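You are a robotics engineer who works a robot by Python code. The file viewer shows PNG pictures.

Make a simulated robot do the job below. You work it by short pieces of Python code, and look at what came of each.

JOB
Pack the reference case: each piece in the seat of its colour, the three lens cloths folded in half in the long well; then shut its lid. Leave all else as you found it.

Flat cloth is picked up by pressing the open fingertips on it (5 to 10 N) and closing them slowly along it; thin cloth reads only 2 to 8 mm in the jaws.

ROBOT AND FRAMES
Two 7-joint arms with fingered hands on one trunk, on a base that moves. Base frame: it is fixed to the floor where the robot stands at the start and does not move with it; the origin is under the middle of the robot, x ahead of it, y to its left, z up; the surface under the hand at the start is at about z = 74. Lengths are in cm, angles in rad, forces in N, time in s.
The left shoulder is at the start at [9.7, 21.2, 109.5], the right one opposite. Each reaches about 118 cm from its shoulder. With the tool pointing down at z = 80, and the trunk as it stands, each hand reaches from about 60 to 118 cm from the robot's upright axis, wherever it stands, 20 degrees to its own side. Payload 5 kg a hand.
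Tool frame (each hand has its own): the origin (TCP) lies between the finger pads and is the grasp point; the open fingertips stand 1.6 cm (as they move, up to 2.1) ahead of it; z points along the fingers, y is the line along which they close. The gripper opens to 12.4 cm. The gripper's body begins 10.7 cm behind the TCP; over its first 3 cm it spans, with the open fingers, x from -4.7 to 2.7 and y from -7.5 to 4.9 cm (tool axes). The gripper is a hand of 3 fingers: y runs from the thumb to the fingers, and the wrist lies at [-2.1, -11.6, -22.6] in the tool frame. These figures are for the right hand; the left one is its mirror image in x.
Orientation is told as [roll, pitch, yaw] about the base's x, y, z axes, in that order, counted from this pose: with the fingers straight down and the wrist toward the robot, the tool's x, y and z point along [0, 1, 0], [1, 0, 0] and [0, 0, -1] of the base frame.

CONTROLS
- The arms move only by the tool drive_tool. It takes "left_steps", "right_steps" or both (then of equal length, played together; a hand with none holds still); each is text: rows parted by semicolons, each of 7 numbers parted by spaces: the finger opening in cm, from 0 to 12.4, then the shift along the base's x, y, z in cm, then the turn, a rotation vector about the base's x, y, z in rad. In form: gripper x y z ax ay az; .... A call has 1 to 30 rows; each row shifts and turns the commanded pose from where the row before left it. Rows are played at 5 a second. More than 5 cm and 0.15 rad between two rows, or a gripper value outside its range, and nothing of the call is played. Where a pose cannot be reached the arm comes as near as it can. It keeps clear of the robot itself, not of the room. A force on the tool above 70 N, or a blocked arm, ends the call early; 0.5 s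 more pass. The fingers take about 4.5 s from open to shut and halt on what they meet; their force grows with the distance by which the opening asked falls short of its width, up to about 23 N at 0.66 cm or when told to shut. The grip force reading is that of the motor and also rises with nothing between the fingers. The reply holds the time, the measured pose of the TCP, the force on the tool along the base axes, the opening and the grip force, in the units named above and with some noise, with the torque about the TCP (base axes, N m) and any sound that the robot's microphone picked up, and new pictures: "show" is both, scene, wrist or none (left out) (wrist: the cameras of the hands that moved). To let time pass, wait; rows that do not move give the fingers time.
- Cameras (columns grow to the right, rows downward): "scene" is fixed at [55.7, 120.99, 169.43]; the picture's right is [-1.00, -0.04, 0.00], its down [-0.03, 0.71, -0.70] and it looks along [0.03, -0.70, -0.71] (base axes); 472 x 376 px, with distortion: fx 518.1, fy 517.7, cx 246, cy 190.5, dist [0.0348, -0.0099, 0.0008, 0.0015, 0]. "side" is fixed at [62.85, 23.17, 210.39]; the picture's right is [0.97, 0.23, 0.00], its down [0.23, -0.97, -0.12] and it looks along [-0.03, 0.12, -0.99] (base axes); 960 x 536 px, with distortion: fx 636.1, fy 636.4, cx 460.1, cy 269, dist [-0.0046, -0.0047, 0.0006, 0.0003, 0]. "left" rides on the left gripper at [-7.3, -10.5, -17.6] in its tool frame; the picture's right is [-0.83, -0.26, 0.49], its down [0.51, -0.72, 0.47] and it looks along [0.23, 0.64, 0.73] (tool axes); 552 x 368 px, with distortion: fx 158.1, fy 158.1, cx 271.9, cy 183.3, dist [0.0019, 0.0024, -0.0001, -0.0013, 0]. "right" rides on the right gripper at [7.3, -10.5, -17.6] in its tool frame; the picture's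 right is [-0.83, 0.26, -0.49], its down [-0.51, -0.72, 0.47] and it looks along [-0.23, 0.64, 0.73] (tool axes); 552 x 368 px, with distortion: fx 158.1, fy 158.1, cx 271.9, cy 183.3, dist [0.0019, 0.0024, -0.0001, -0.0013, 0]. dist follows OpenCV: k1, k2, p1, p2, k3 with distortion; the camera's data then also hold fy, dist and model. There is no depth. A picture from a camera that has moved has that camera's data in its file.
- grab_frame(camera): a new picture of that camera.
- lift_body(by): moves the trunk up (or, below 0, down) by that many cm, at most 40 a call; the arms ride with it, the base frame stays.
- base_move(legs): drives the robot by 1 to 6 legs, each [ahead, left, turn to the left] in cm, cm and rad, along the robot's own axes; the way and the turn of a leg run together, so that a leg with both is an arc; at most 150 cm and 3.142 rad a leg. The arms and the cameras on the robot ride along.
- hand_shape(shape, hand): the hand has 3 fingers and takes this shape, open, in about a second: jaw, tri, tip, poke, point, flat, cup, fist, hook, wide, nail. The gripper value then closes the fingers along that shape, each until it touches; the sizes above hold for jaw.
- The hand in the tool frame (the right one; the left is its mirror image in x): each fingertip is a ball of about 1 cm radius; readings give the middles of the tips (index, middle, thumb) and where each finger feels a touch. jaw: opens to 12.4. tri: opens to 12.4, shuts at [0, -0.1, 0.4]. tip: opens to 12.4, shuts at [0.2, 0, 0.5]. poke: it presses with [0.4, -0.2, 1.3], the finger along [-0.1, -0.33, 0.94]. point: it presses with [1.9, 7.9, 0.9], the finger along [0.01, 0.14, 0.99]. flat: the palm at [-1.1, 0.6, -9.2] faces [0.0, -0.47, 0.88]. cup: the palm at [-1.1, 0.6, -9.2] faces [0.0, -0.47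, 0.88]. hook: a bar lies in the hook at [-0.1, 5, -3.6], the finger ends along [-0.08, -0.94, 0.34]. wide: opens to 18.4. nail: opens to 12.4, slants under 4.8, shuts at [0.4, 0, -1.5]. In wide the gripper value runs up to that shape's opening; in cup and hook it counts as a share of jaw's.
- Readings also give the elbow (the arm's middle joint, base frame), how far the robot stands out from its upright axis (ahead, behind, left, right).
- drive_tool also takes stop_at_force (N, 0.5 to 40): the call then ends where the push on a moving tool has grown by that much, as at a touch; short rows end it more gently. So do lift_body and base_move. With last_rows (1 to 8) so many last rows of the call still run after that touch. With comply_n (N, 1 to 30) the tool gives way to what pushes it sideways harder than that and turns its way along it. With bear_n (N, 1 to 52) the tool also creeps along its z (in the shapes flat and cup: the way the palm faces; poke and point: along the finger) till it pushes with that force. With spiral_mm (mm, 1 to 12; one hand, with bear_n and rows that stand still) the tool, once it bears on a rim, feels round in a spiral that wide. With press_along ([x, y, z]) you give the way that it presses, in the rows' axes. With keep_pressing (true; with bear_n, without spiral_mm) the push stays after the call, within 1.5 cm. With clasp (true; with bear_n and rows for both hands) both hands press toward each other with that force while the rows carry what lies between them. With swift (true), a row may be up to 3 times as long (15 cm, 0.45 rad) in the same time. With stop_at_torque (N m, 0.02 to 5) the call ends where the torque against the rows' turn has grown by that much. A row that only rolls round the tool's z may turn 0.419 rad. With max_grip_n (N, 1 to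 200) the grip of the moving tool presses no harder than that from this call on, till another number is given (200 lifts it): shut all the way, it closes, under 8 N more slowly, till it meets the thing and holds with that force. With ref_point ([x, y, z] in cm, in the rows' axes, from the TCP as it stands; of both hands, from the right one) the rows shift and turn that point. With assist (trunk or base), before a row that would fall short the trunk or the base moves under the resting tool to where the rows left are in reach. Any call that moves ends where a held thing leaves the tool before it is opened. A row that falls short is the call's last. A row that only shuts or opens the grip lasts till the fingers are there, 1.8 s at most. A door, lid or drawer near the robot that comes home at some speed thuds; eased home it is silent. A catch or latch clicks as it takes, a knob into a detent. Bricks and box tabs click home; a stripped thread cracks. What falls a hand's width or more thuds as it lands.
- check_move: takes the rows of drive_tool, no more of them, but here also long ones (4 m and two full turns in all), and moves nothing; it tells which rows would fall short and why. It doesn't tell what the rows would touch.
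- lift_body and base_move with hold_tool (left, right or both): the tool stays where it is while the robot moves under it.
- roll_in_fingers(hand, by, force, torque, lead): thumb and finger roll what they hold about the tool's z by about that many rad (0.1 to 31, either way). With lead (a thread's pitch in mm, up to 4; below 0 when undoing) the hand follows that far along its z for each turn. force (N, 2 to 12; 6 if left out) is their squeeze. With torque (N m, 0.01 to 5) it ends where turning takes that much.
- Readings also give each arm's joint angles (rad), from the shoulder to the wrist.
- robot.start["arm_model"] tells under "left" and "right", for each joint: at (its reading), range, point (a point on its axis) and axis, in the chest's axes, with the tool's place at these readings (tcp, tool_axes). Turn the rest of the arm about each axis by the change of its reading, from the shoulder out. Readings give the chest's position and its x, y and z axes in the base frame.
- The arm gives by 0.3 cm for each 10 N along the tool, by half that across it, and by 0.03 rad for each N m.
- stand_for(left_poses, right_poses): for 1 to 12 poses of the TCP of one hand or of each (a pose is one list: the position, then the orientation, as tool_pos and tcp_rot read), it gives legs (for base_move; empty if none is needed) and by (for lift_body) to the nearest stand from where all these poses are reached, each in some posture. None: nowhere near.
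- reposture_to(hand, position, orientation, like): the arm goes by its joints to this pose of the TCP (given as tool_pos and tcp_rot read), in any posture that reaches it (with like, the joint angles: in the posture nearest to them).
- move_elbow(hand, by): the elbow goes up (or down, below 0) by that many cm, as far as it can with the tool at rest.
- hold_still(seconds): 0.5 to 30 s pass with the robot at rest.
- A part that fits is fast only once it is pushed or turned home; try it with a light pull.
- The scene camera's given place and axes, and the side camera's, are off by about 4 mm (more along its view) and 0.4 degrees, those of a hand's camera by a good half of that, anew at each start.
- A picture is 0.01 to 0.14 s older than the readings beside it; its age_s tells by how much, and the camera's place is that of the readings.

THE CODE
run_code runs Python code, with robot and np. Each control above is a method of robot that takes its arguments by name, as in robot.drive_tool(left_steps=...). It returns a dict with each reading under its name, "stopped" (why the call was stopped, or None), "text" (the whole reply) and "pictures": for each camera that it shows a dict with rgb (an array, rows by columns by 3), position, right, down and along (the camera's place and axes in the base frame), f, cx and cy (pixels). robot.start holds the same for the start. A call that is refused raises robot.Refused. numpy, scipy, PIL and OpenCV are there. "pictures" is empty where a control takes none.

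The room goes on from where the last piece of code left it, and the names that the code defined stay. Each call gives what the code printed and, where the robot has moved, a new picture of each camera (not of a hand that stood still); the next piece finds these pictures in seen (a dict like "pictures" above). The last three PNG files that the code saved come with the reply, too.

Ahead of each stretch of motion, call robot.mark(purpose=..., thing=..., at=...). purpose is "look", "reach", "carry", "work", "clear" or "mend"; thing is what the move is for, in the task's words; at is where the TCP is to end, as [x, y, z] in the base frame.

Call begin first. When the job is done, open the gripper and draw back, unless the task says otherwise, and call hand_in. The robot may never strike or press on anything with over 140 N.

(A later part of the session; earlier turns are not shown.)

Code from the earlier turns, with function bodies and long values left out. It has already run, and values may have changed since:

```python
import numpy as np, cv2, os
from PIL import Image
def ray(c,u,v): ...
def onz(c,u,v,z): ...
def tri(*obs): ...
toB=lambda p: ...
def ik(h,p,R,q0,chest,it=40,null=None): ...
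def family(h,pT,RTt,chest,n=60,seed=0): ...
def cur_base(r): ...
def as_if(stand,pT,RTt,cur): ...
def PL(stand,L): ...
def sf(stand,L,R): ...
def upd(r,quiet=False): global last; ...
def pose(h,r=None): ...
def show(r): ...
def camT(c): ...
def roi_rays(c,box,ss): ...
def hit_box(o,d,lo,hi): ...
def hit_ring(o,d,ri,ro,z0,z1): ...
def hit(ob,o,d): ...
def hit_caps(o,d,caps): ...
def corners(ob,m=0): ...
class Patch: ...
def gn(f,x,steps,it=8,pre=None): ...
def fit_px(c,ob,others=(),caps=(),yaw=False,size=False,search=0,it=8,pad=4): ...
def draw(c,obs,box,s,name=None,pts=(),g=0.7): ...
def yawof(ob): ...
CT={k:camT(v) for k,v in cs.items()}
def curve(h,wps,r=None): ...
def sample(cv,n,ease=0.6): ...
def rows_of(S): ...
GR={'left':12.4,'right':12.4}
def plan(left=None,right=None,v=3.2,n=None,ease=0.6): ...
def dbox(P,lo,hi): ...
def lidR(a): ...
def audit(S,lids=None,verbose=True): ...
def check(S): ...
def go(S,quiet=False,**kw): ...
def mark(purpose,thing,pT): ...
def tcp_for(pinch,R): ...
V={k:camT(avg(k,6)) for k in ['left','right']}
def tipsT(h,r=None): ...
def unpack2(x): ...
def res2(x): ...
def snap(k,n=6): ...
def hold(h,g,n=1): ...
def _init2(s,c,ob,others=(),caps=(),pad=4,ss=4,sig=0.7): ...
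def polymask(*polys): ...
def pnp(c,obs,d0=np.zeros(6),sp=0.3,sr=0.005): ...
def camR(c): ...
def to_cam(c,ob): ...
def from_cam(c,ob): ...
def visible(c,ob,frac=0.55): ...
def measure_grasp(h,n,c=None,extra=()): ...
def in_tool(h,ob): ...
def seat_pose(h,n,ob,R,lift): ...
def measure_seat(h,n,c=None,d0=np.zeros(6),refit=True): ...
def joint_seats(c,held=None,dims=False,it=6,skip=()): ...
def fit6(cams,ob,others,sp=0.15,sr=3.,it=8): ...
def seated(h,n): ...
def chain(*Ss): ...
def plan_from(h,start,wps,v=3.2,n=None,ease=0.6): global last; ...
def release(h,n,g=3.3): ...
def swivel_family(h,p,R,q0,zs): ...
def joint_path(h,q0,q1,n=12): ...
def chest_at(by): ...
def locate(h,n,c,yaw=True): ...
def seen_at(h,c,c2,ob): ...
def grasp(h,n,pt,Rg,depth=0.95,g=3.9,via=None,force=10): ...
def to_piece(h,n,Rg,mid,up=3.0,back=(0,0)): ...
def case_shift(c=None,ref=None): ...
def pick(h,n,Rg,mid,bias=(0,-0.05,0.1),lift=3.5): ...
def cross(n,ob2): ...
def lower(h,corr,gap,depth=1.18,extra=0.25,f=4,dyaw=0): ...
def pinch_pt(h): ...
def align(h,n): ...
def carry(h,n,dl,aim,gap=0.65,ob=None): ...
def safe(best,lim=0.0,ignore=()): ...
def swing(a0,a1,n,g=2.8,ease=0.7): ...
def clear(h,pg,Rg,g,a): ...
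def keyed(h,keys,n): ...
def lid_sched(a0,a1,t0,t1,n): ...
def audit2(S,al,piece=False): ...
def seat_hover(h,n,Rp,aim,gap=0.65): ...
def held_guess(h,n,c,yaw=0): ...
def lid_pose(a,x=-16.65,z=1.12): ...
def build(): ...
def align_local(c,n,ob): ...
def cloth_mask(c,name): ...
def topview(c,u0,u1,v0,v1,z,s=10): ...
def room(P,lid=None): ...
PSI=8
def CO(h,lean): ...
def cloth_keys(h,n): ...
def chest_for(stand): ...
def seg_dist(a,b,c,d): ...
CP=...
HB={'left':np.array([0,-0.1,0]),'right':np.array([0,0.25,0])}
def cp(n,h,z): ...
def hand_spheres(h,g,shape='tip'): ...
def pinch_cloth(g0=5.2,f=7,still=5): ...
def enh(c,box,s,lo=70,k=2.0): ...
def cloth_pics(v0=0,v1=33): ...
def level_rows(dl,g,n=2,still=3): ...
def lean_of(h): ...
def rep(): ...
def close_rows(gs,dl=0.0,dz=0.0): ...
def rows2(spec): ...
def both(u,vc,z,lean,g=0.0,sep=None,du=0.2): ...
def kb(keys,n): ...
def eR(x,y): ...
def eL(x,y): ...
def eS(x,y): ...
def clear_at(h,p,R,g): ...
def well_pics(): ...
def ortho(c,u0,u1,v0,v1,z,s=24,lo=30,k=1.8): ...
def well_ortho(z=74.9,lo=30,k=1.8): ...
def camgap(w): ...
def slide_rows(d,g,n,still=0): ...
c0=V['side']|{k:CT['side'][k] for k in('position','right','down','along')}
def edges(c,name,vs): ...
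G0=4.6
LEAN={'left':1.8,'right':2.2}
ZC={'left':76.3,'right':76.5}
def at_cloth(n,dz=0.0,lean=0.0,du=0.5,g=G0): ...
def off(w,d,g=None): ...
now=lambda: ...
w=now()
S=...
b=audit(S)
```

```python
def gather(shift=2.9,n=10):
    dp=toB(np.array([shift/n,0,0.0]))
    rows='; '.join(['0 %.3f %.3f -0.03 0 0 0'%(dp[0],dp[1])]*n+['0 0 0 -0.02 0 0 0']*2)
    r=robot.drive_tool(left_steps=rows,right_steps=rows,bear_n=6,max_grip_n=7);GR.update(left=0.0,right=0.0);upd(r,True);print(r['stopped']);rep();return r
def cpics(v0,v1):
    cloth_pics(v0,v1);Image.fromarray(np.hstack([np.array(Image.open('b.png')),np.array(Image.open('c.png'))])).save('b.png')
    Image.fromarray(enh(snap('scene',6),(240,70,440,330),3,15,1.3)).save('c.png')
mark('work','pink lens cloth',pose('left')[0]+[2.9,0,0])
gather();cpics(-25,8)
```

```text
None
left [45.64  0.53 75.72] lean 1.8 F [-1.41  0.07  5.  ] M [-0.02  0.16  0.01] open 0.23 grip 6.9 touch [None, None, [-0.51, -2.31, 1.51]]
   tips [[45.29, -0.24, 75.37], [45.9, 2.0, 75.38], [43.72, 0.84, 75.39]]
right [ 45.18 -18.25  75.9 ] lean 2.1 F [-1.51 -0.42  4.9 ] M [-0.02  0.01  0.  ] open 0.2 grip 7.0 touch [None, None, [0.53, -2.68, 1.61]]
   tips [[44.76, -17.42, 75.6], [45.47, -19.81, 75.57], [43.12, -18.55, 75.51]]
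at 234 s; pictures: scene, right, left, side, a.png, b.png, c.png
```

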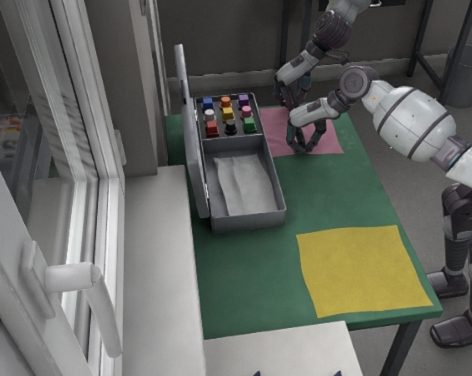

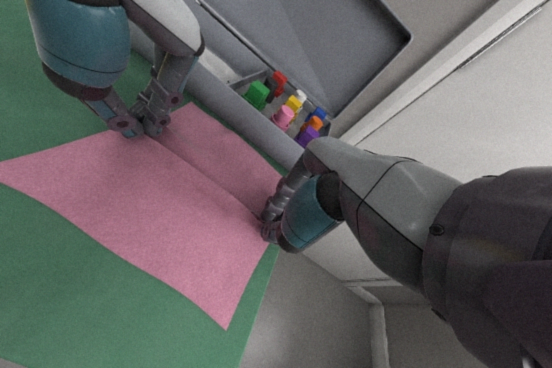

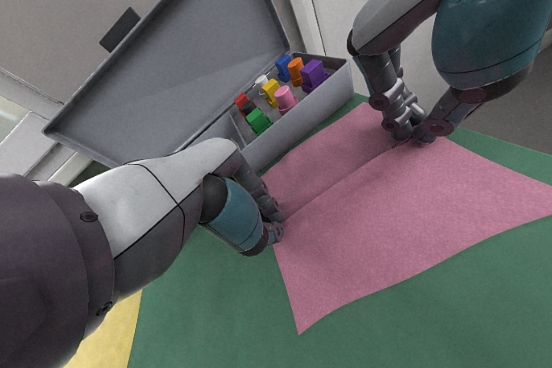

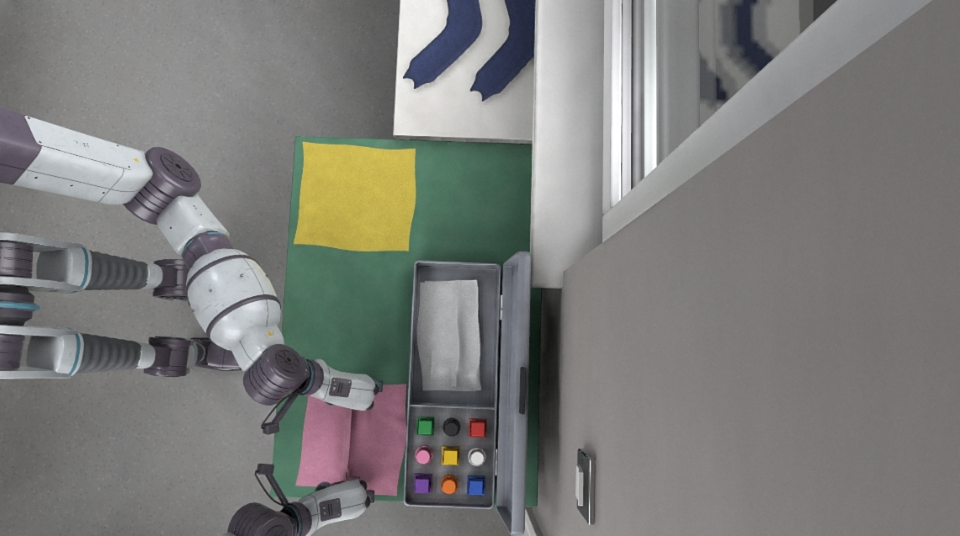

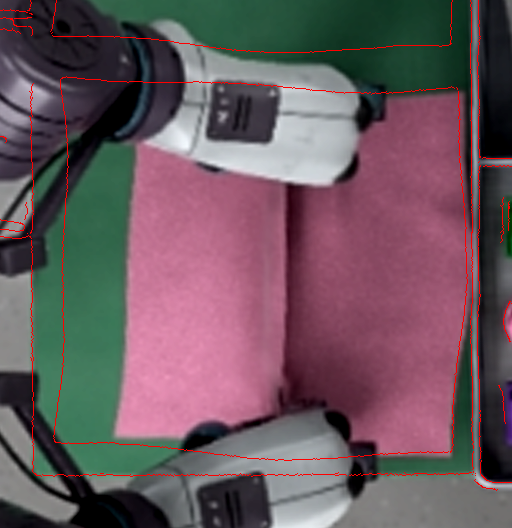

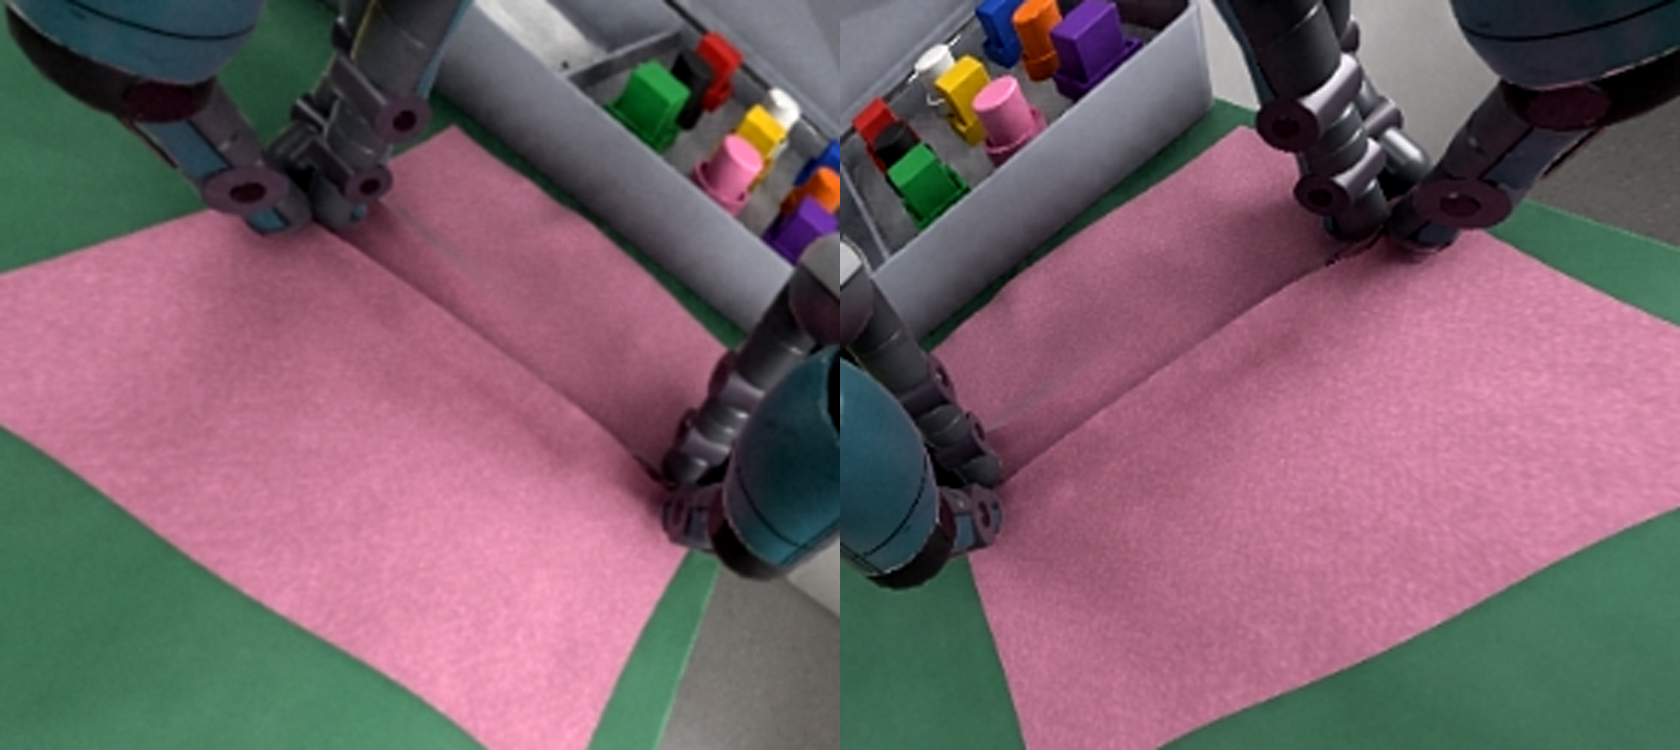

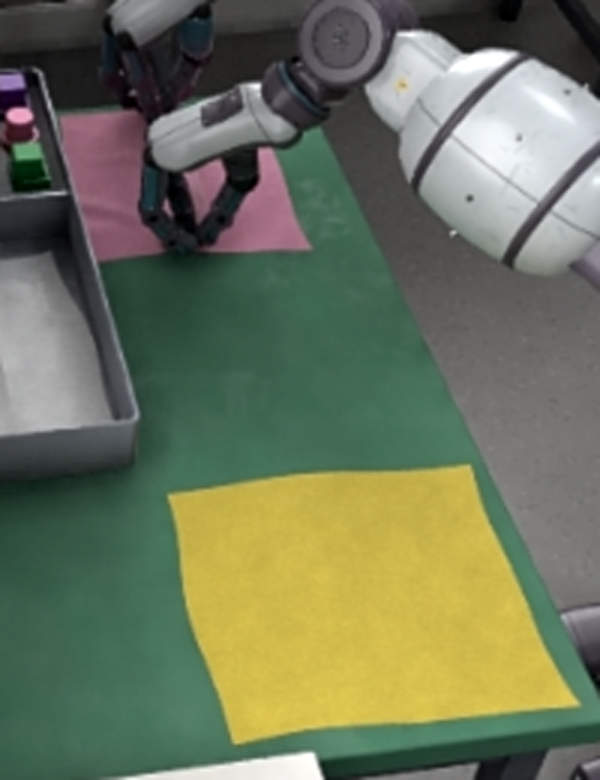

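```python
w=now();SEP=w['left'][0][1]-w['right'][0][1];print(SEP)
S=kb([(2,off(w,(0,0,1.3))),(5,off(w,(0,0,6.3)))],5)
mark('carry','pink lens cloth',[68.8,22.4,79.5])
r=go(S,True);print(r['stopped']);rep();cpics(-25,8)
```

```text
18.78051288915789
stopped in row 4 (left hand): the held thing left the tool; the commanded pose is now the measured one
left [45.76  0.58 80.18] lean 1.9 F [ 0.31  0.04 -0.1 ] M [-0.01  0.05 -0.01] open 0.0 grip 0.1 touch [None, None, [-0.51, -2.31, 1.51]]
   tips [[45.67, -0.18, 79.82], [46.5, 1.97, 79.73], [43.95, 0.86, 79.78]]
right [ 45.29 -18.3   80.45] lean 2.2 F [-0.18  0.14  0.1 ] M [-0.   -0.02 -0.02] open 0.03 grip 6.7 touch [None, None, [0.53, -2.68, 1.61]]
   tips [[44.92, -17.49, 80.16], [45.57, -19.86, 80.12], [43.43, -18.57, 80.09]]
at 235 s; pictures: scene, right, left, side, a.png, b.png, c.png
```

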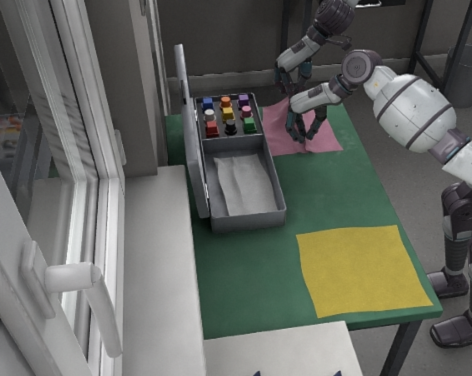

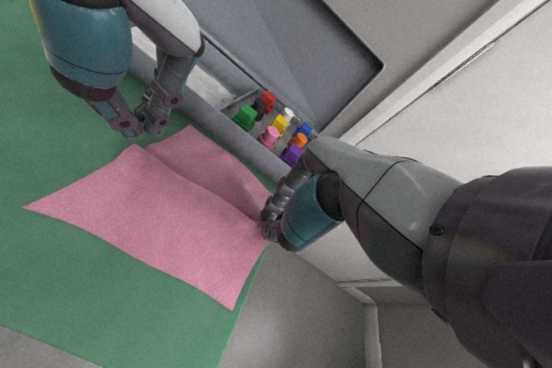

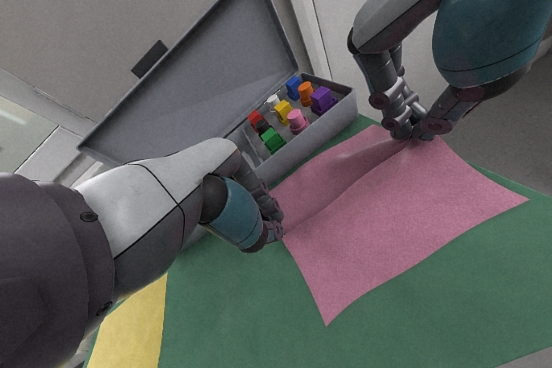

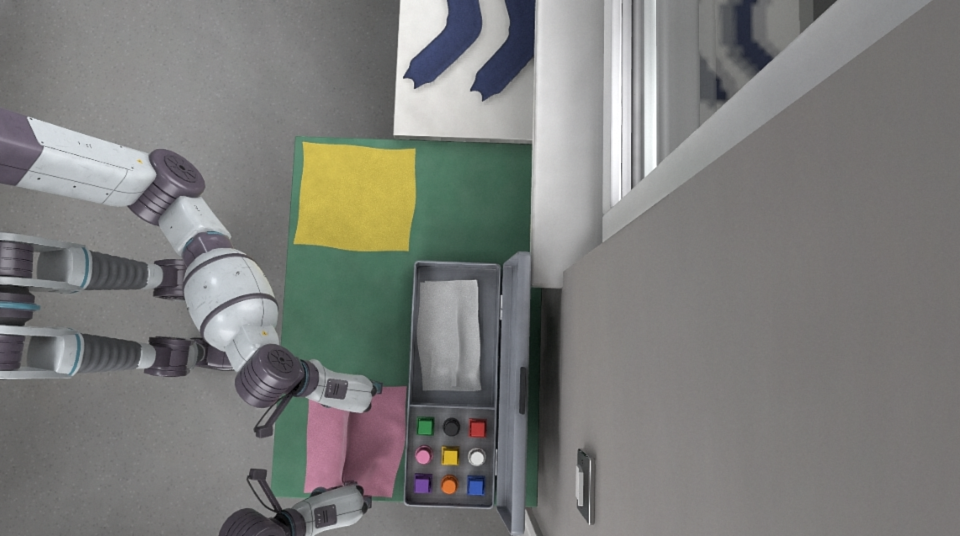

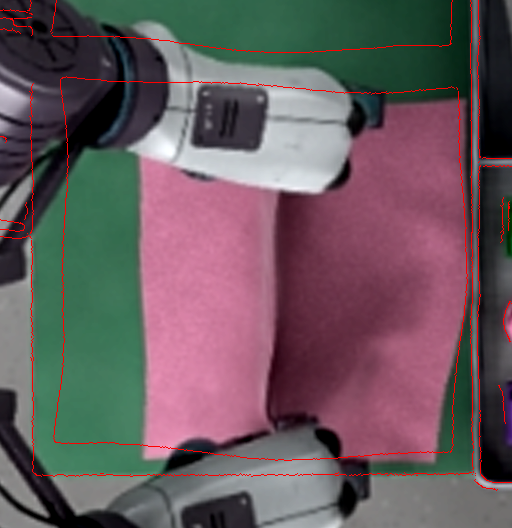

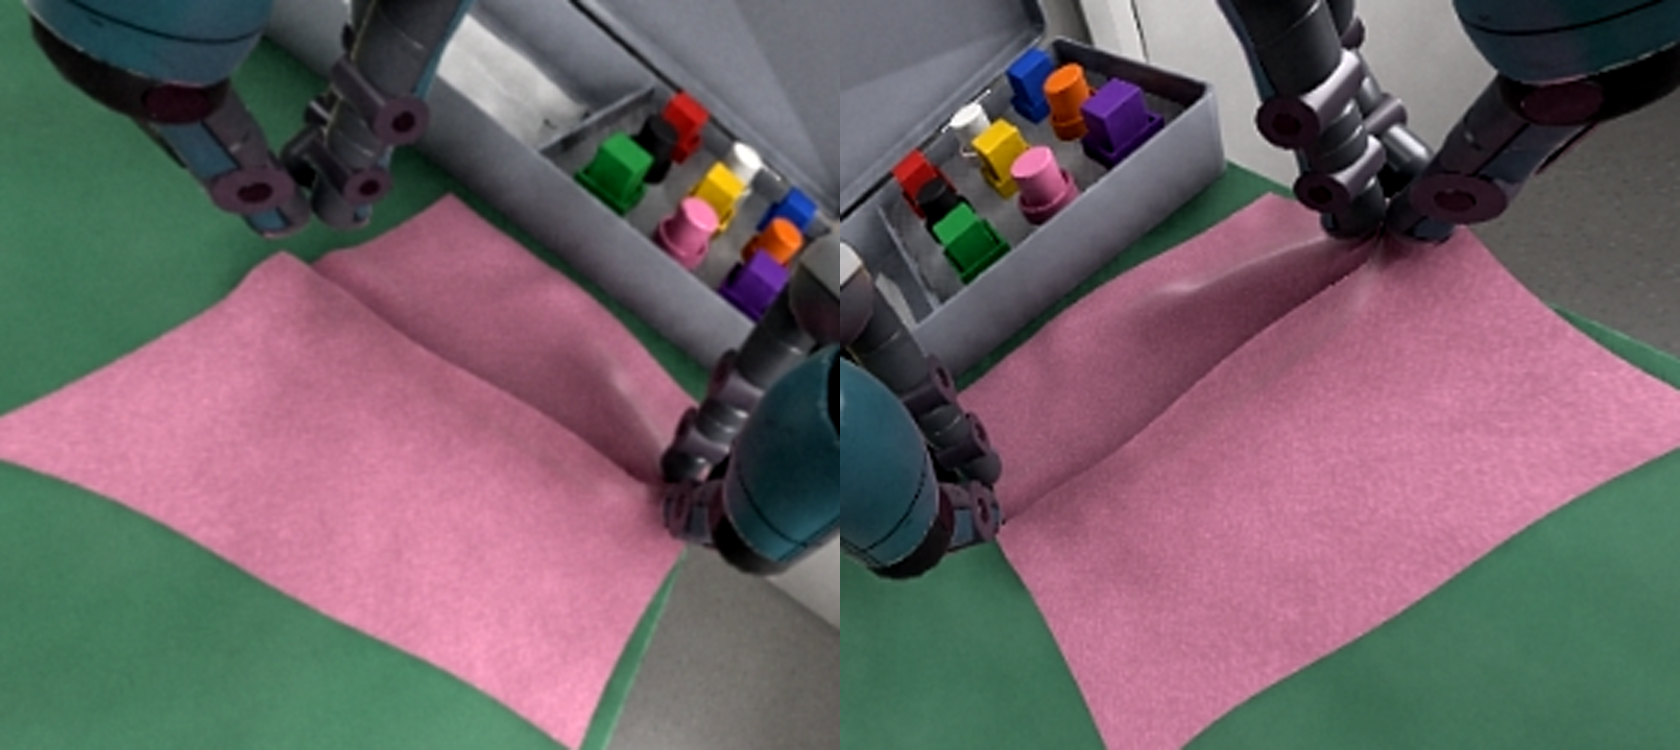

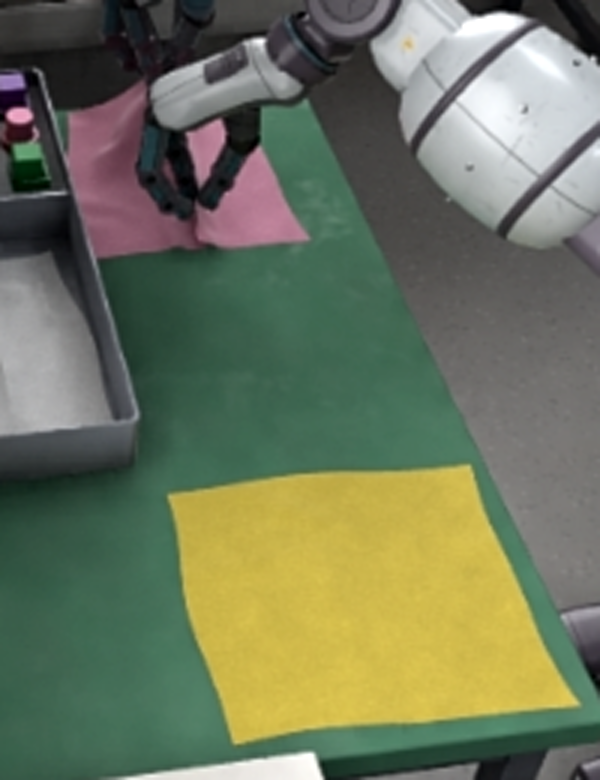

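```python
cL,cR,cS,cD=snap('left',6),snap('right',6),snap('scene',12),snap('side',6)
Image.fromarray(enh(cS,(280,110,350,165),14,20,1.5)).save('a.png')
Image.fromarray(enh(cR,(90,110,200,200),9,30,1.5)).save('b.png')
Image.fromarray(enh(cL,(240,180,350,270),9,30,1.6)).save('c.png')
```

```text
at 235 s; pictures: a.png, b.png, c.png
```

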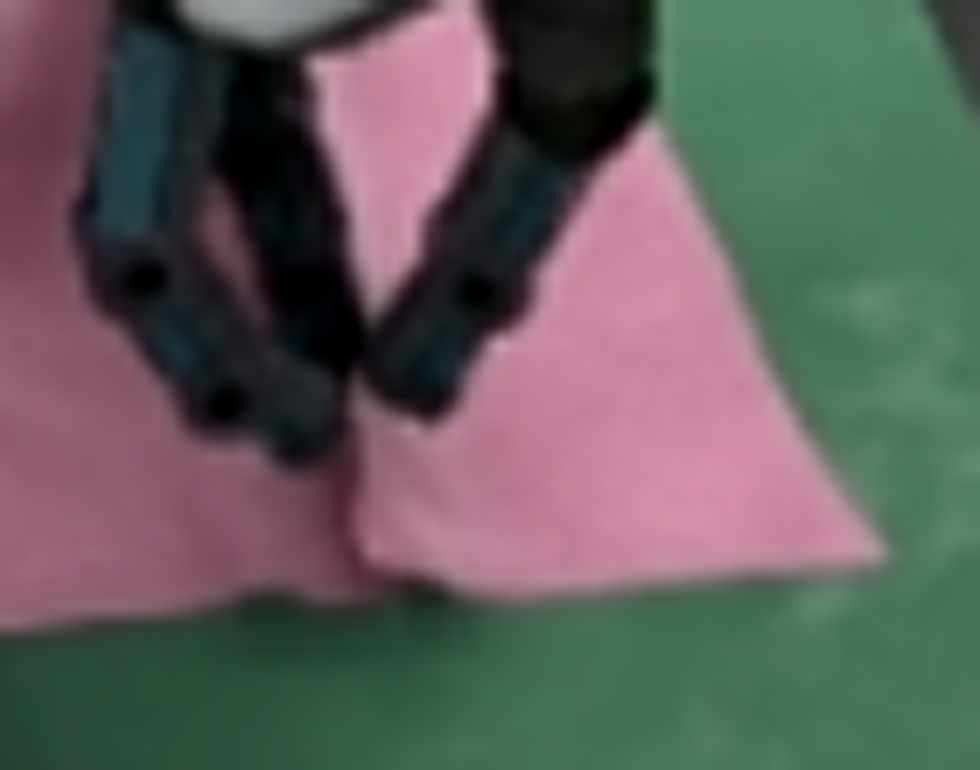

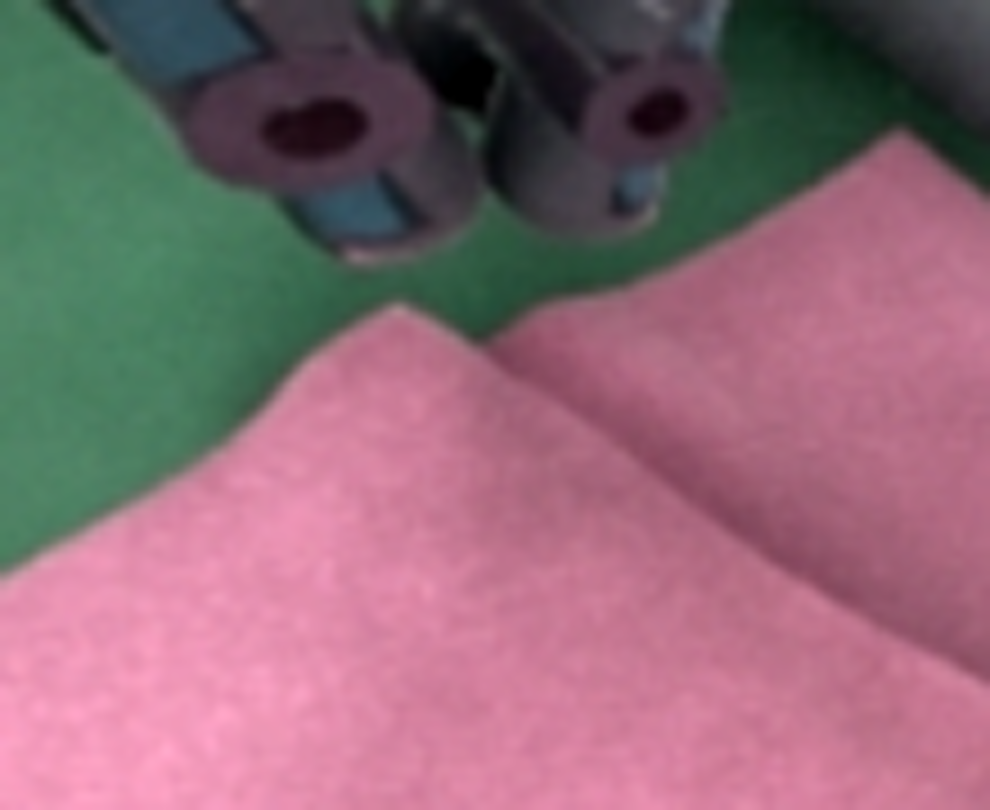

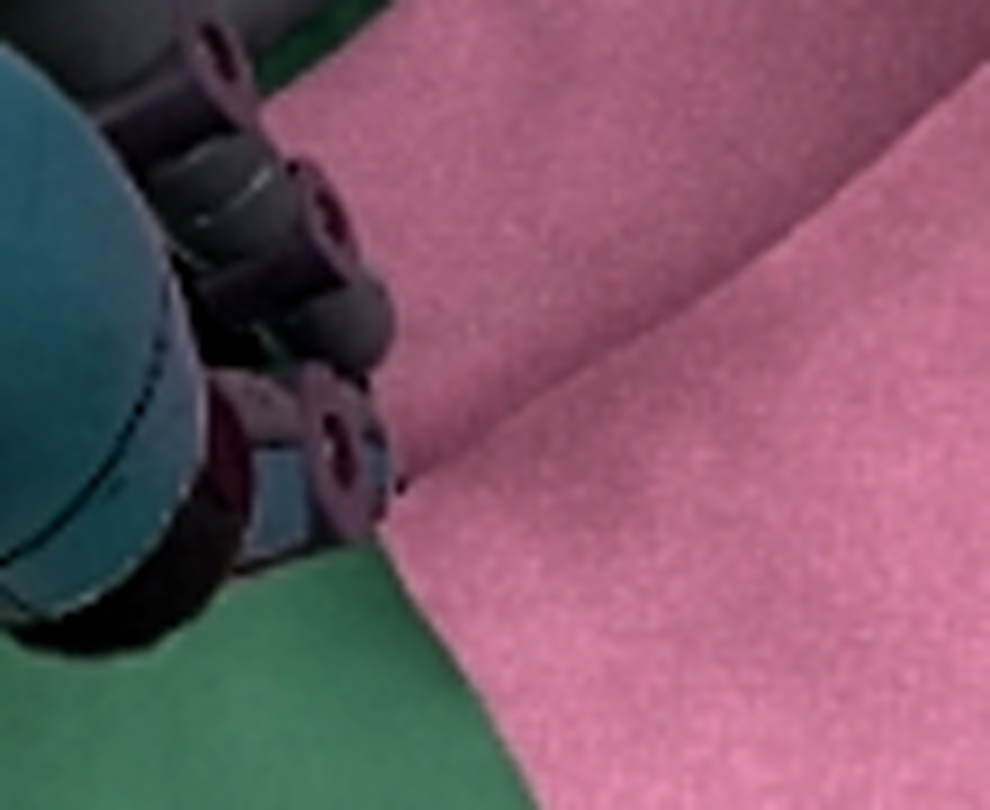

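```python
def e_(c,x0,y0,s): return lambda x,y:(c,x0+(x+.5)/s-.5,y0+(y+.5)/s-.5)
fS,fR,fL=e_(cS,280,110,14),e_(cR,90,110,9),e_(cL,240,180,9)
print('crest',tri(fS(362,558),fR(400,302),fL(385,505)),tri(fS(362,558),fR(400,302)))
print('near corner',onz(*fS(890,555),74.4))
print('far corner',onz(*fR(900,128),74.4))
for p in [(500,602),(430,580),(270,592),(0,632)]: 
    o,d=ray(*fS(*p));print(p,onz(*fS(*p),74.4),o+d*(1.7-o[1])/d[1])
Image.fromarray(np.hstack([ortho(c,29,57,-23,5,74.4,20,20,1.4) for c in (cL,cR,cD)])).save('a.png')
```

```text
crest (array([44.93,  2.  , 75.66]), [0.06, 0.22, 0.22]) (array([44.96,  2.19, 75.74]), [0.06, 0.06])
near corner [34.05  2.15 74.4 ]
far corner [55.25  1.99 74.4 ]
(500, 602) [42.13  2.37 74.4 ] [41.9   1.7  73.79]
(430, 580) [43.35  1.51 74.4 ] [43.41  1.7  74.57]
(270, 592) [46.6   1.38 74.4 ] [46.69  1.7  74.68]
(0, 632) [52.17  1.76 74.4 ] [52.16  1.7  74.35]
at 235 s; pictures: a.png
```

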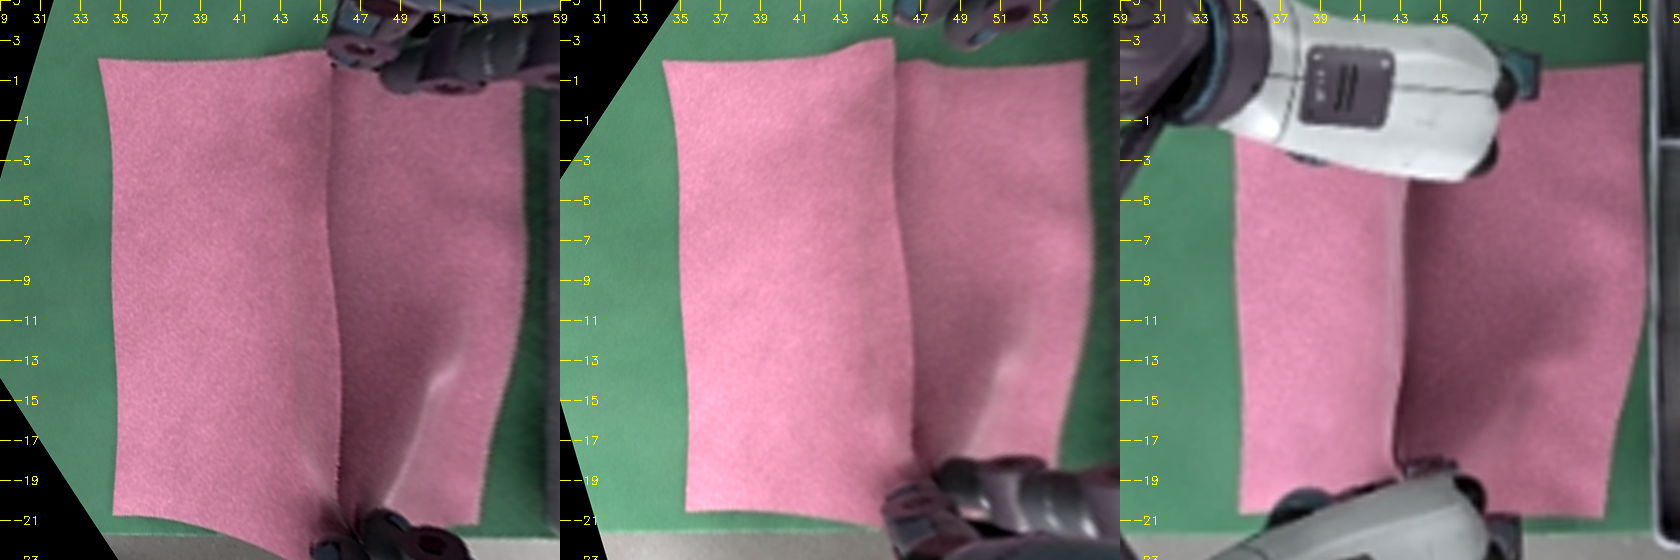

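```python
p,R=pose('left');pe=np.array([44.45,-0.15,76.2])
S={'left':keyed('left',[(4,pe+[0.3,0.2,2.9],CO('left',0.6),2.6),(6,pe+[0,0,1.3],CO('left',0.2),3.6),(8,pe,CO('left',0.2),3.6)],8)}
b=audit(S)
if safe(b):
    mark('mend','pink lens cloth',pe)
    r=go(S,True);print(r['stopped'])
    r=robot.drive_tool(left_steps='; '.join(['3.6 0 0 0 0 0 0']*3),bear_n=6);upd(r,True);print(r['stopped']);rep();cpics(-25,8)
```

```text
left 8 rows; ik err 0.00 end q [ 0.56  0.1  -0.9   1.71 -0.13 -1.37  0.79] end elbow [ 6.6  38.09 90.68] min elbow z 91 {'table': (0.6, 8, 17), 'case': (5.0, 8, 19)}
None
None
left [44.45 -0.14 75.74] lean 0.0 F [0.27 0.86 6.  ] M [-0.    0.14 -0.02] open 3.67 grip 0.1 touch [None, None, [-0.46, -3.27, 1.69]]
   tips [[47.19, -1.36, 75.26], [47.46, 0.98, 75.28], [41.66, 0.4, 75.32]]
right [ 45.22 -18.26  80.46] lean 2.2 F [-0.61  0.53  0.1 ] M [-0.07 -0.09 -0.07] open 0.03 grip 6.7 touch [None, None, [0.53, -2.68, 1.61]]
   tips [[44.85, -17.46, 80.17], [45.51, -19.83, 80.13], [43.36, -18.54, 80.1]]
at 238 s; pictures: scene, left, side, a.png, b.png, c.png
```

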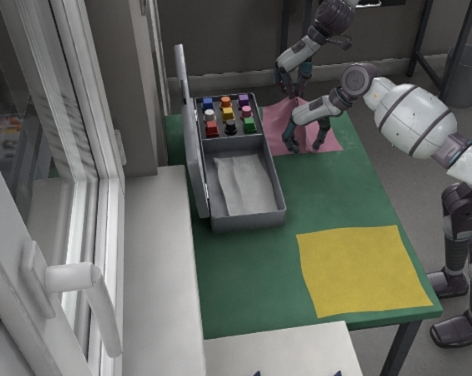

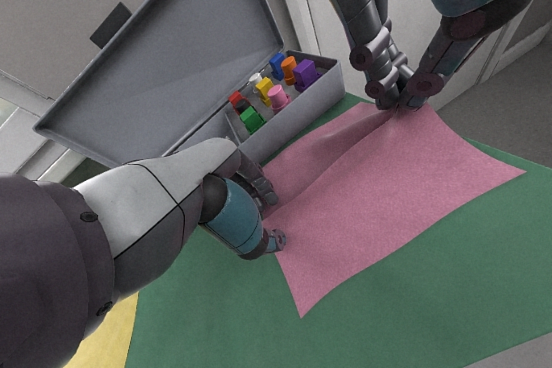

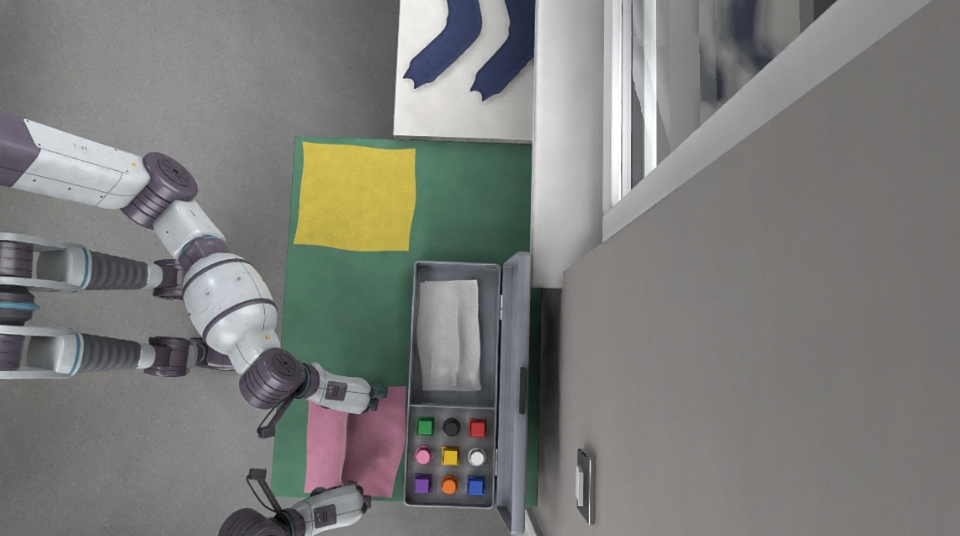

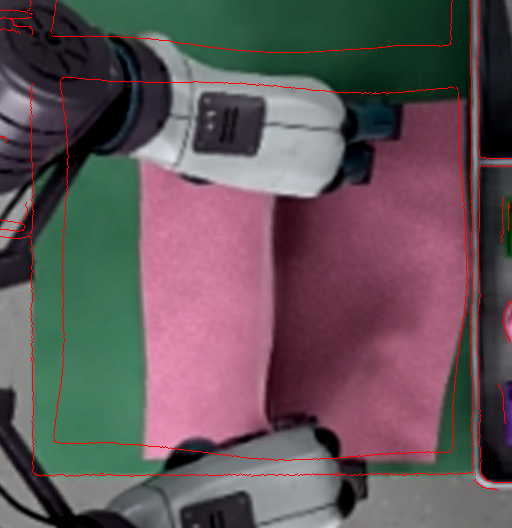

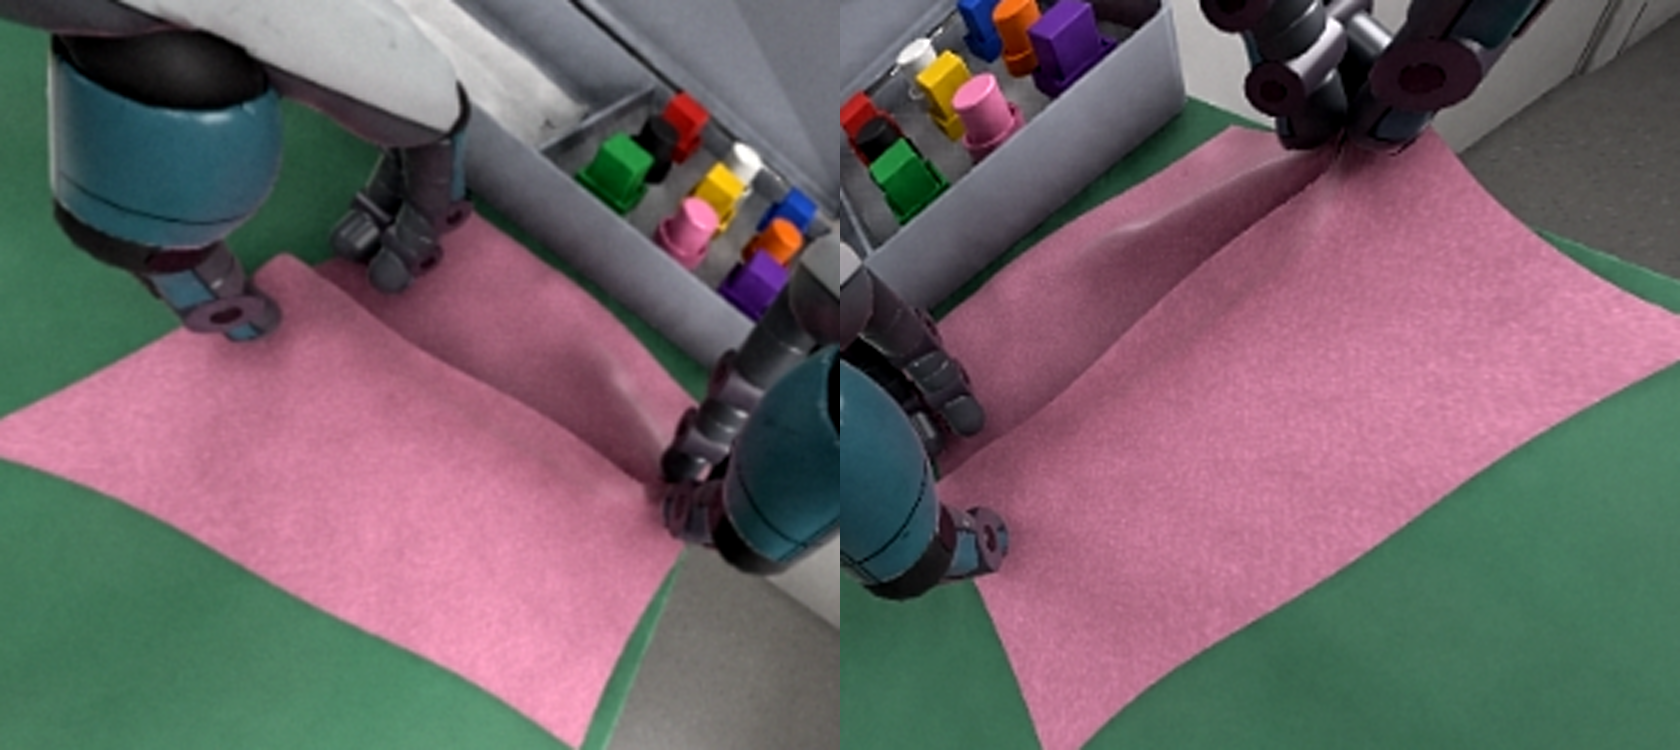

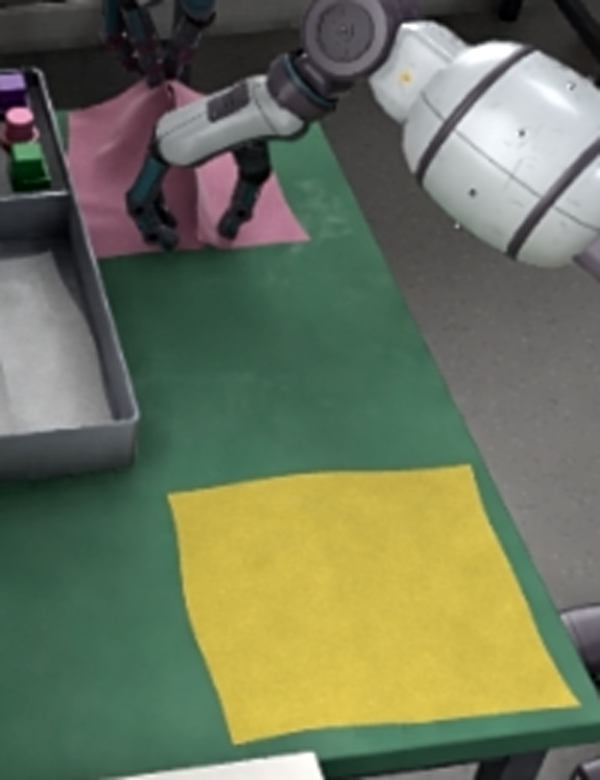

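```python
Ls=[(3.6,0,-1.0),(3.6,0,0)]+[(0,-0.03,0)]*10
r=robot.drive_tool(left_steps=rows2(Ls),bear_n=7,max_grip_n=7);GR.update(left=0.0);upd(r,True);print(r['stopped']);rep();cpics(-25,8)
Image.fromarray(enh(snap('scene',10),(270,100,350,165),12,20,1.5)).save('c.png')
```

```text
None
left [44.52 -0.21 75.73] lean -0.5 F [ 1.28 -1.78  8.7 ] M [ 0.07  0.03 -0.06] open 0.0 grip 7.1 touch [None, [0.98, 0.0, 1.62], [-0.76, -0.89, 1.64]]
   tips [[46.3, -1.3, 75.3], [45.08, 1.39, 75.25], [43.96, -0.47, 75.34]]
right [ 45.25 -18.28  80.48] lean 2.2 F [-0.34  0.37  0.1 ] M [-0.04 -0.05 -0.04] open 0.0 grip 7.3 touch [None, None, [0.53, -2.68, 1.61]]
   tips [[44.88, -17.47, 80.19], [45.53, -19.85, 80.15], [43.39, -18.56, 80.12]]
at 243 s; pictures: scene, left, side, a.png, b.png, c.png
```

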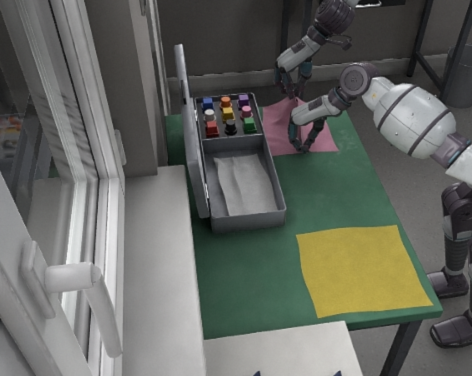

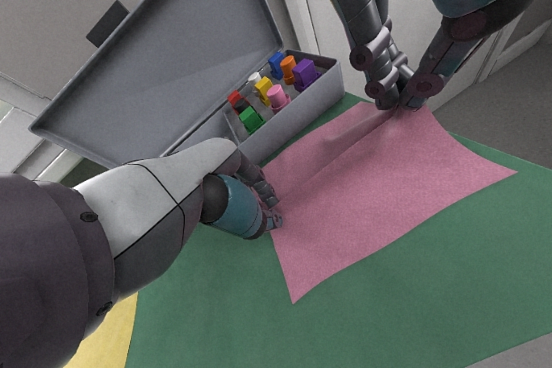

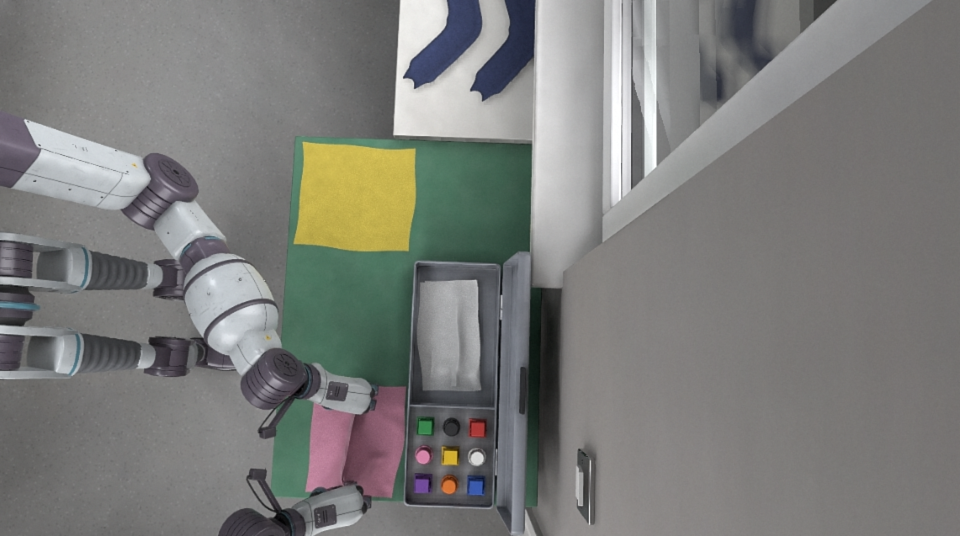

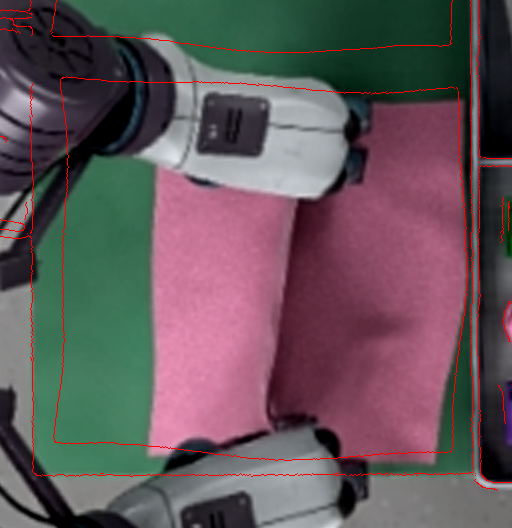

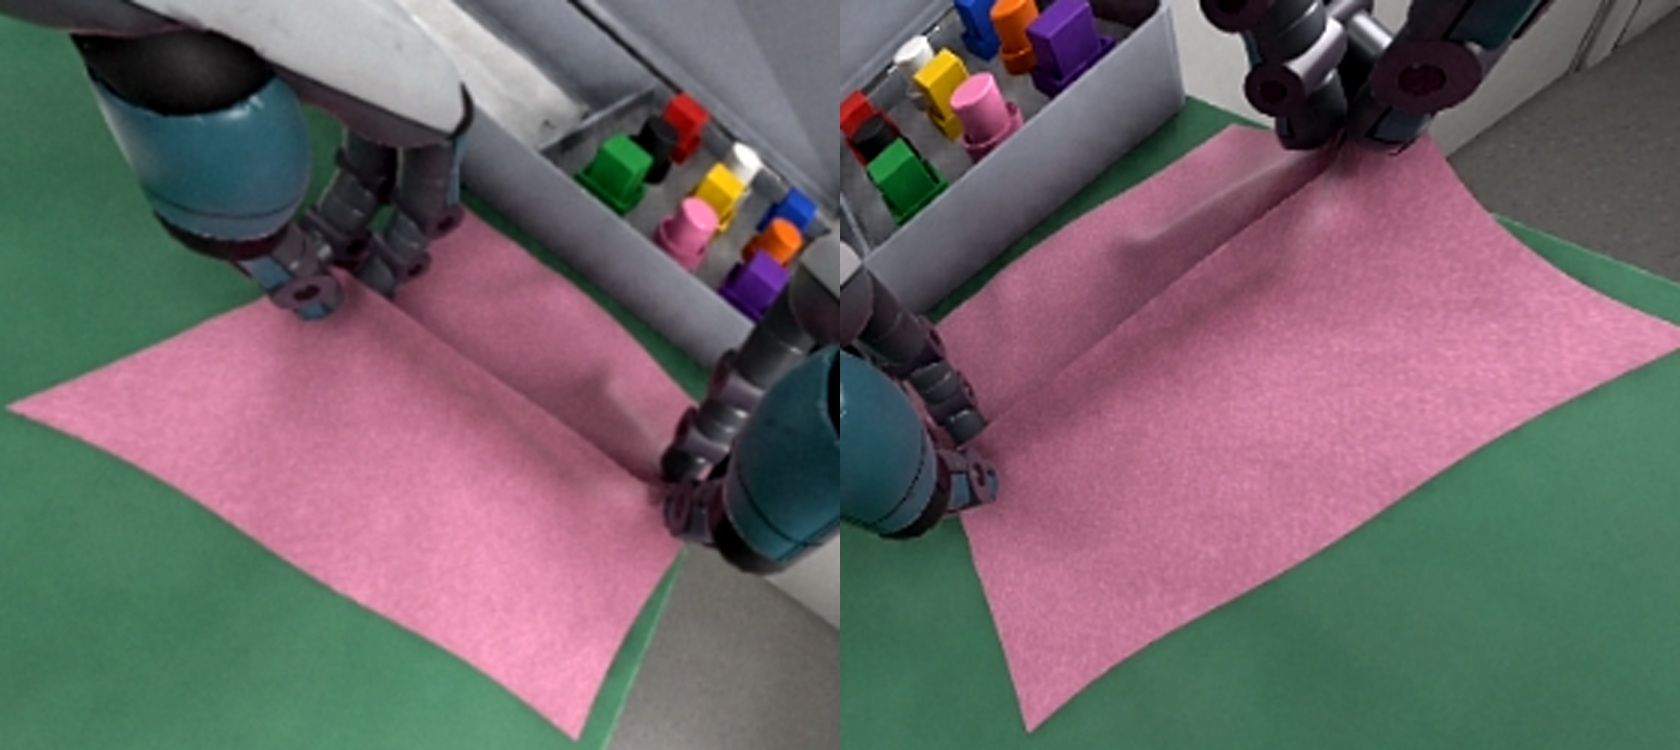

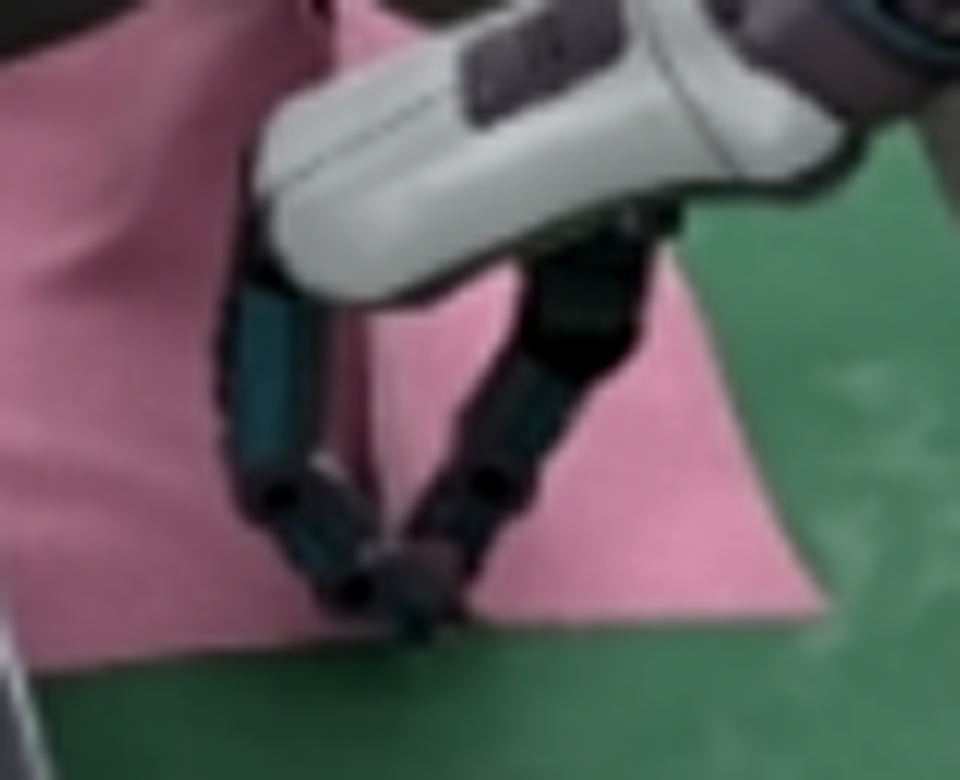

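```python
p,R=pose('left')
S={'left':keyed('left',[(2,p+[0,0,0.5],None,0),(4,p+[0,0,1.8],CO('left',0.5),0),(7,p+[0.2,0.1,4.8],CO('left',2),0)],7)}
mark('carry','pink lens cloth',[68.8,22.4,79.5])
r=go(S,True);print(r['stopped']);rep();cpics(-25,8)
```

```text
None
left [44.66 -0.09 80.06] lean 1.4 F [ 0.37 -0.17 -0.1 ] M [ 0.01  0.06 -0.01] open 0.0 grip 7.4 touch [None, [0.98, 0.0, 1.62], [-0.76, -0.89, 1.64]]
   tips [[46.45, -1.18, 79.7], [45.23, 1.51, 79.59], [44.42, -0.34, 79.76]]
right [ 45.29 -18.29  80.45] lean 2.2 F [-0.37  0.17  0.1 ] M [-0.03 -0.05 -0.03] open 0.0 grip 6.2 touch [None, None, [0.53, -2.68, 1.61]]
   tips [[44.92, -17.48, 80.16], [45.57, -19.85, 80.12], [43.43, -18.56, 80.09]]
at 245 s; pictures: scene, left, side, a.png, b.png, c.png
```

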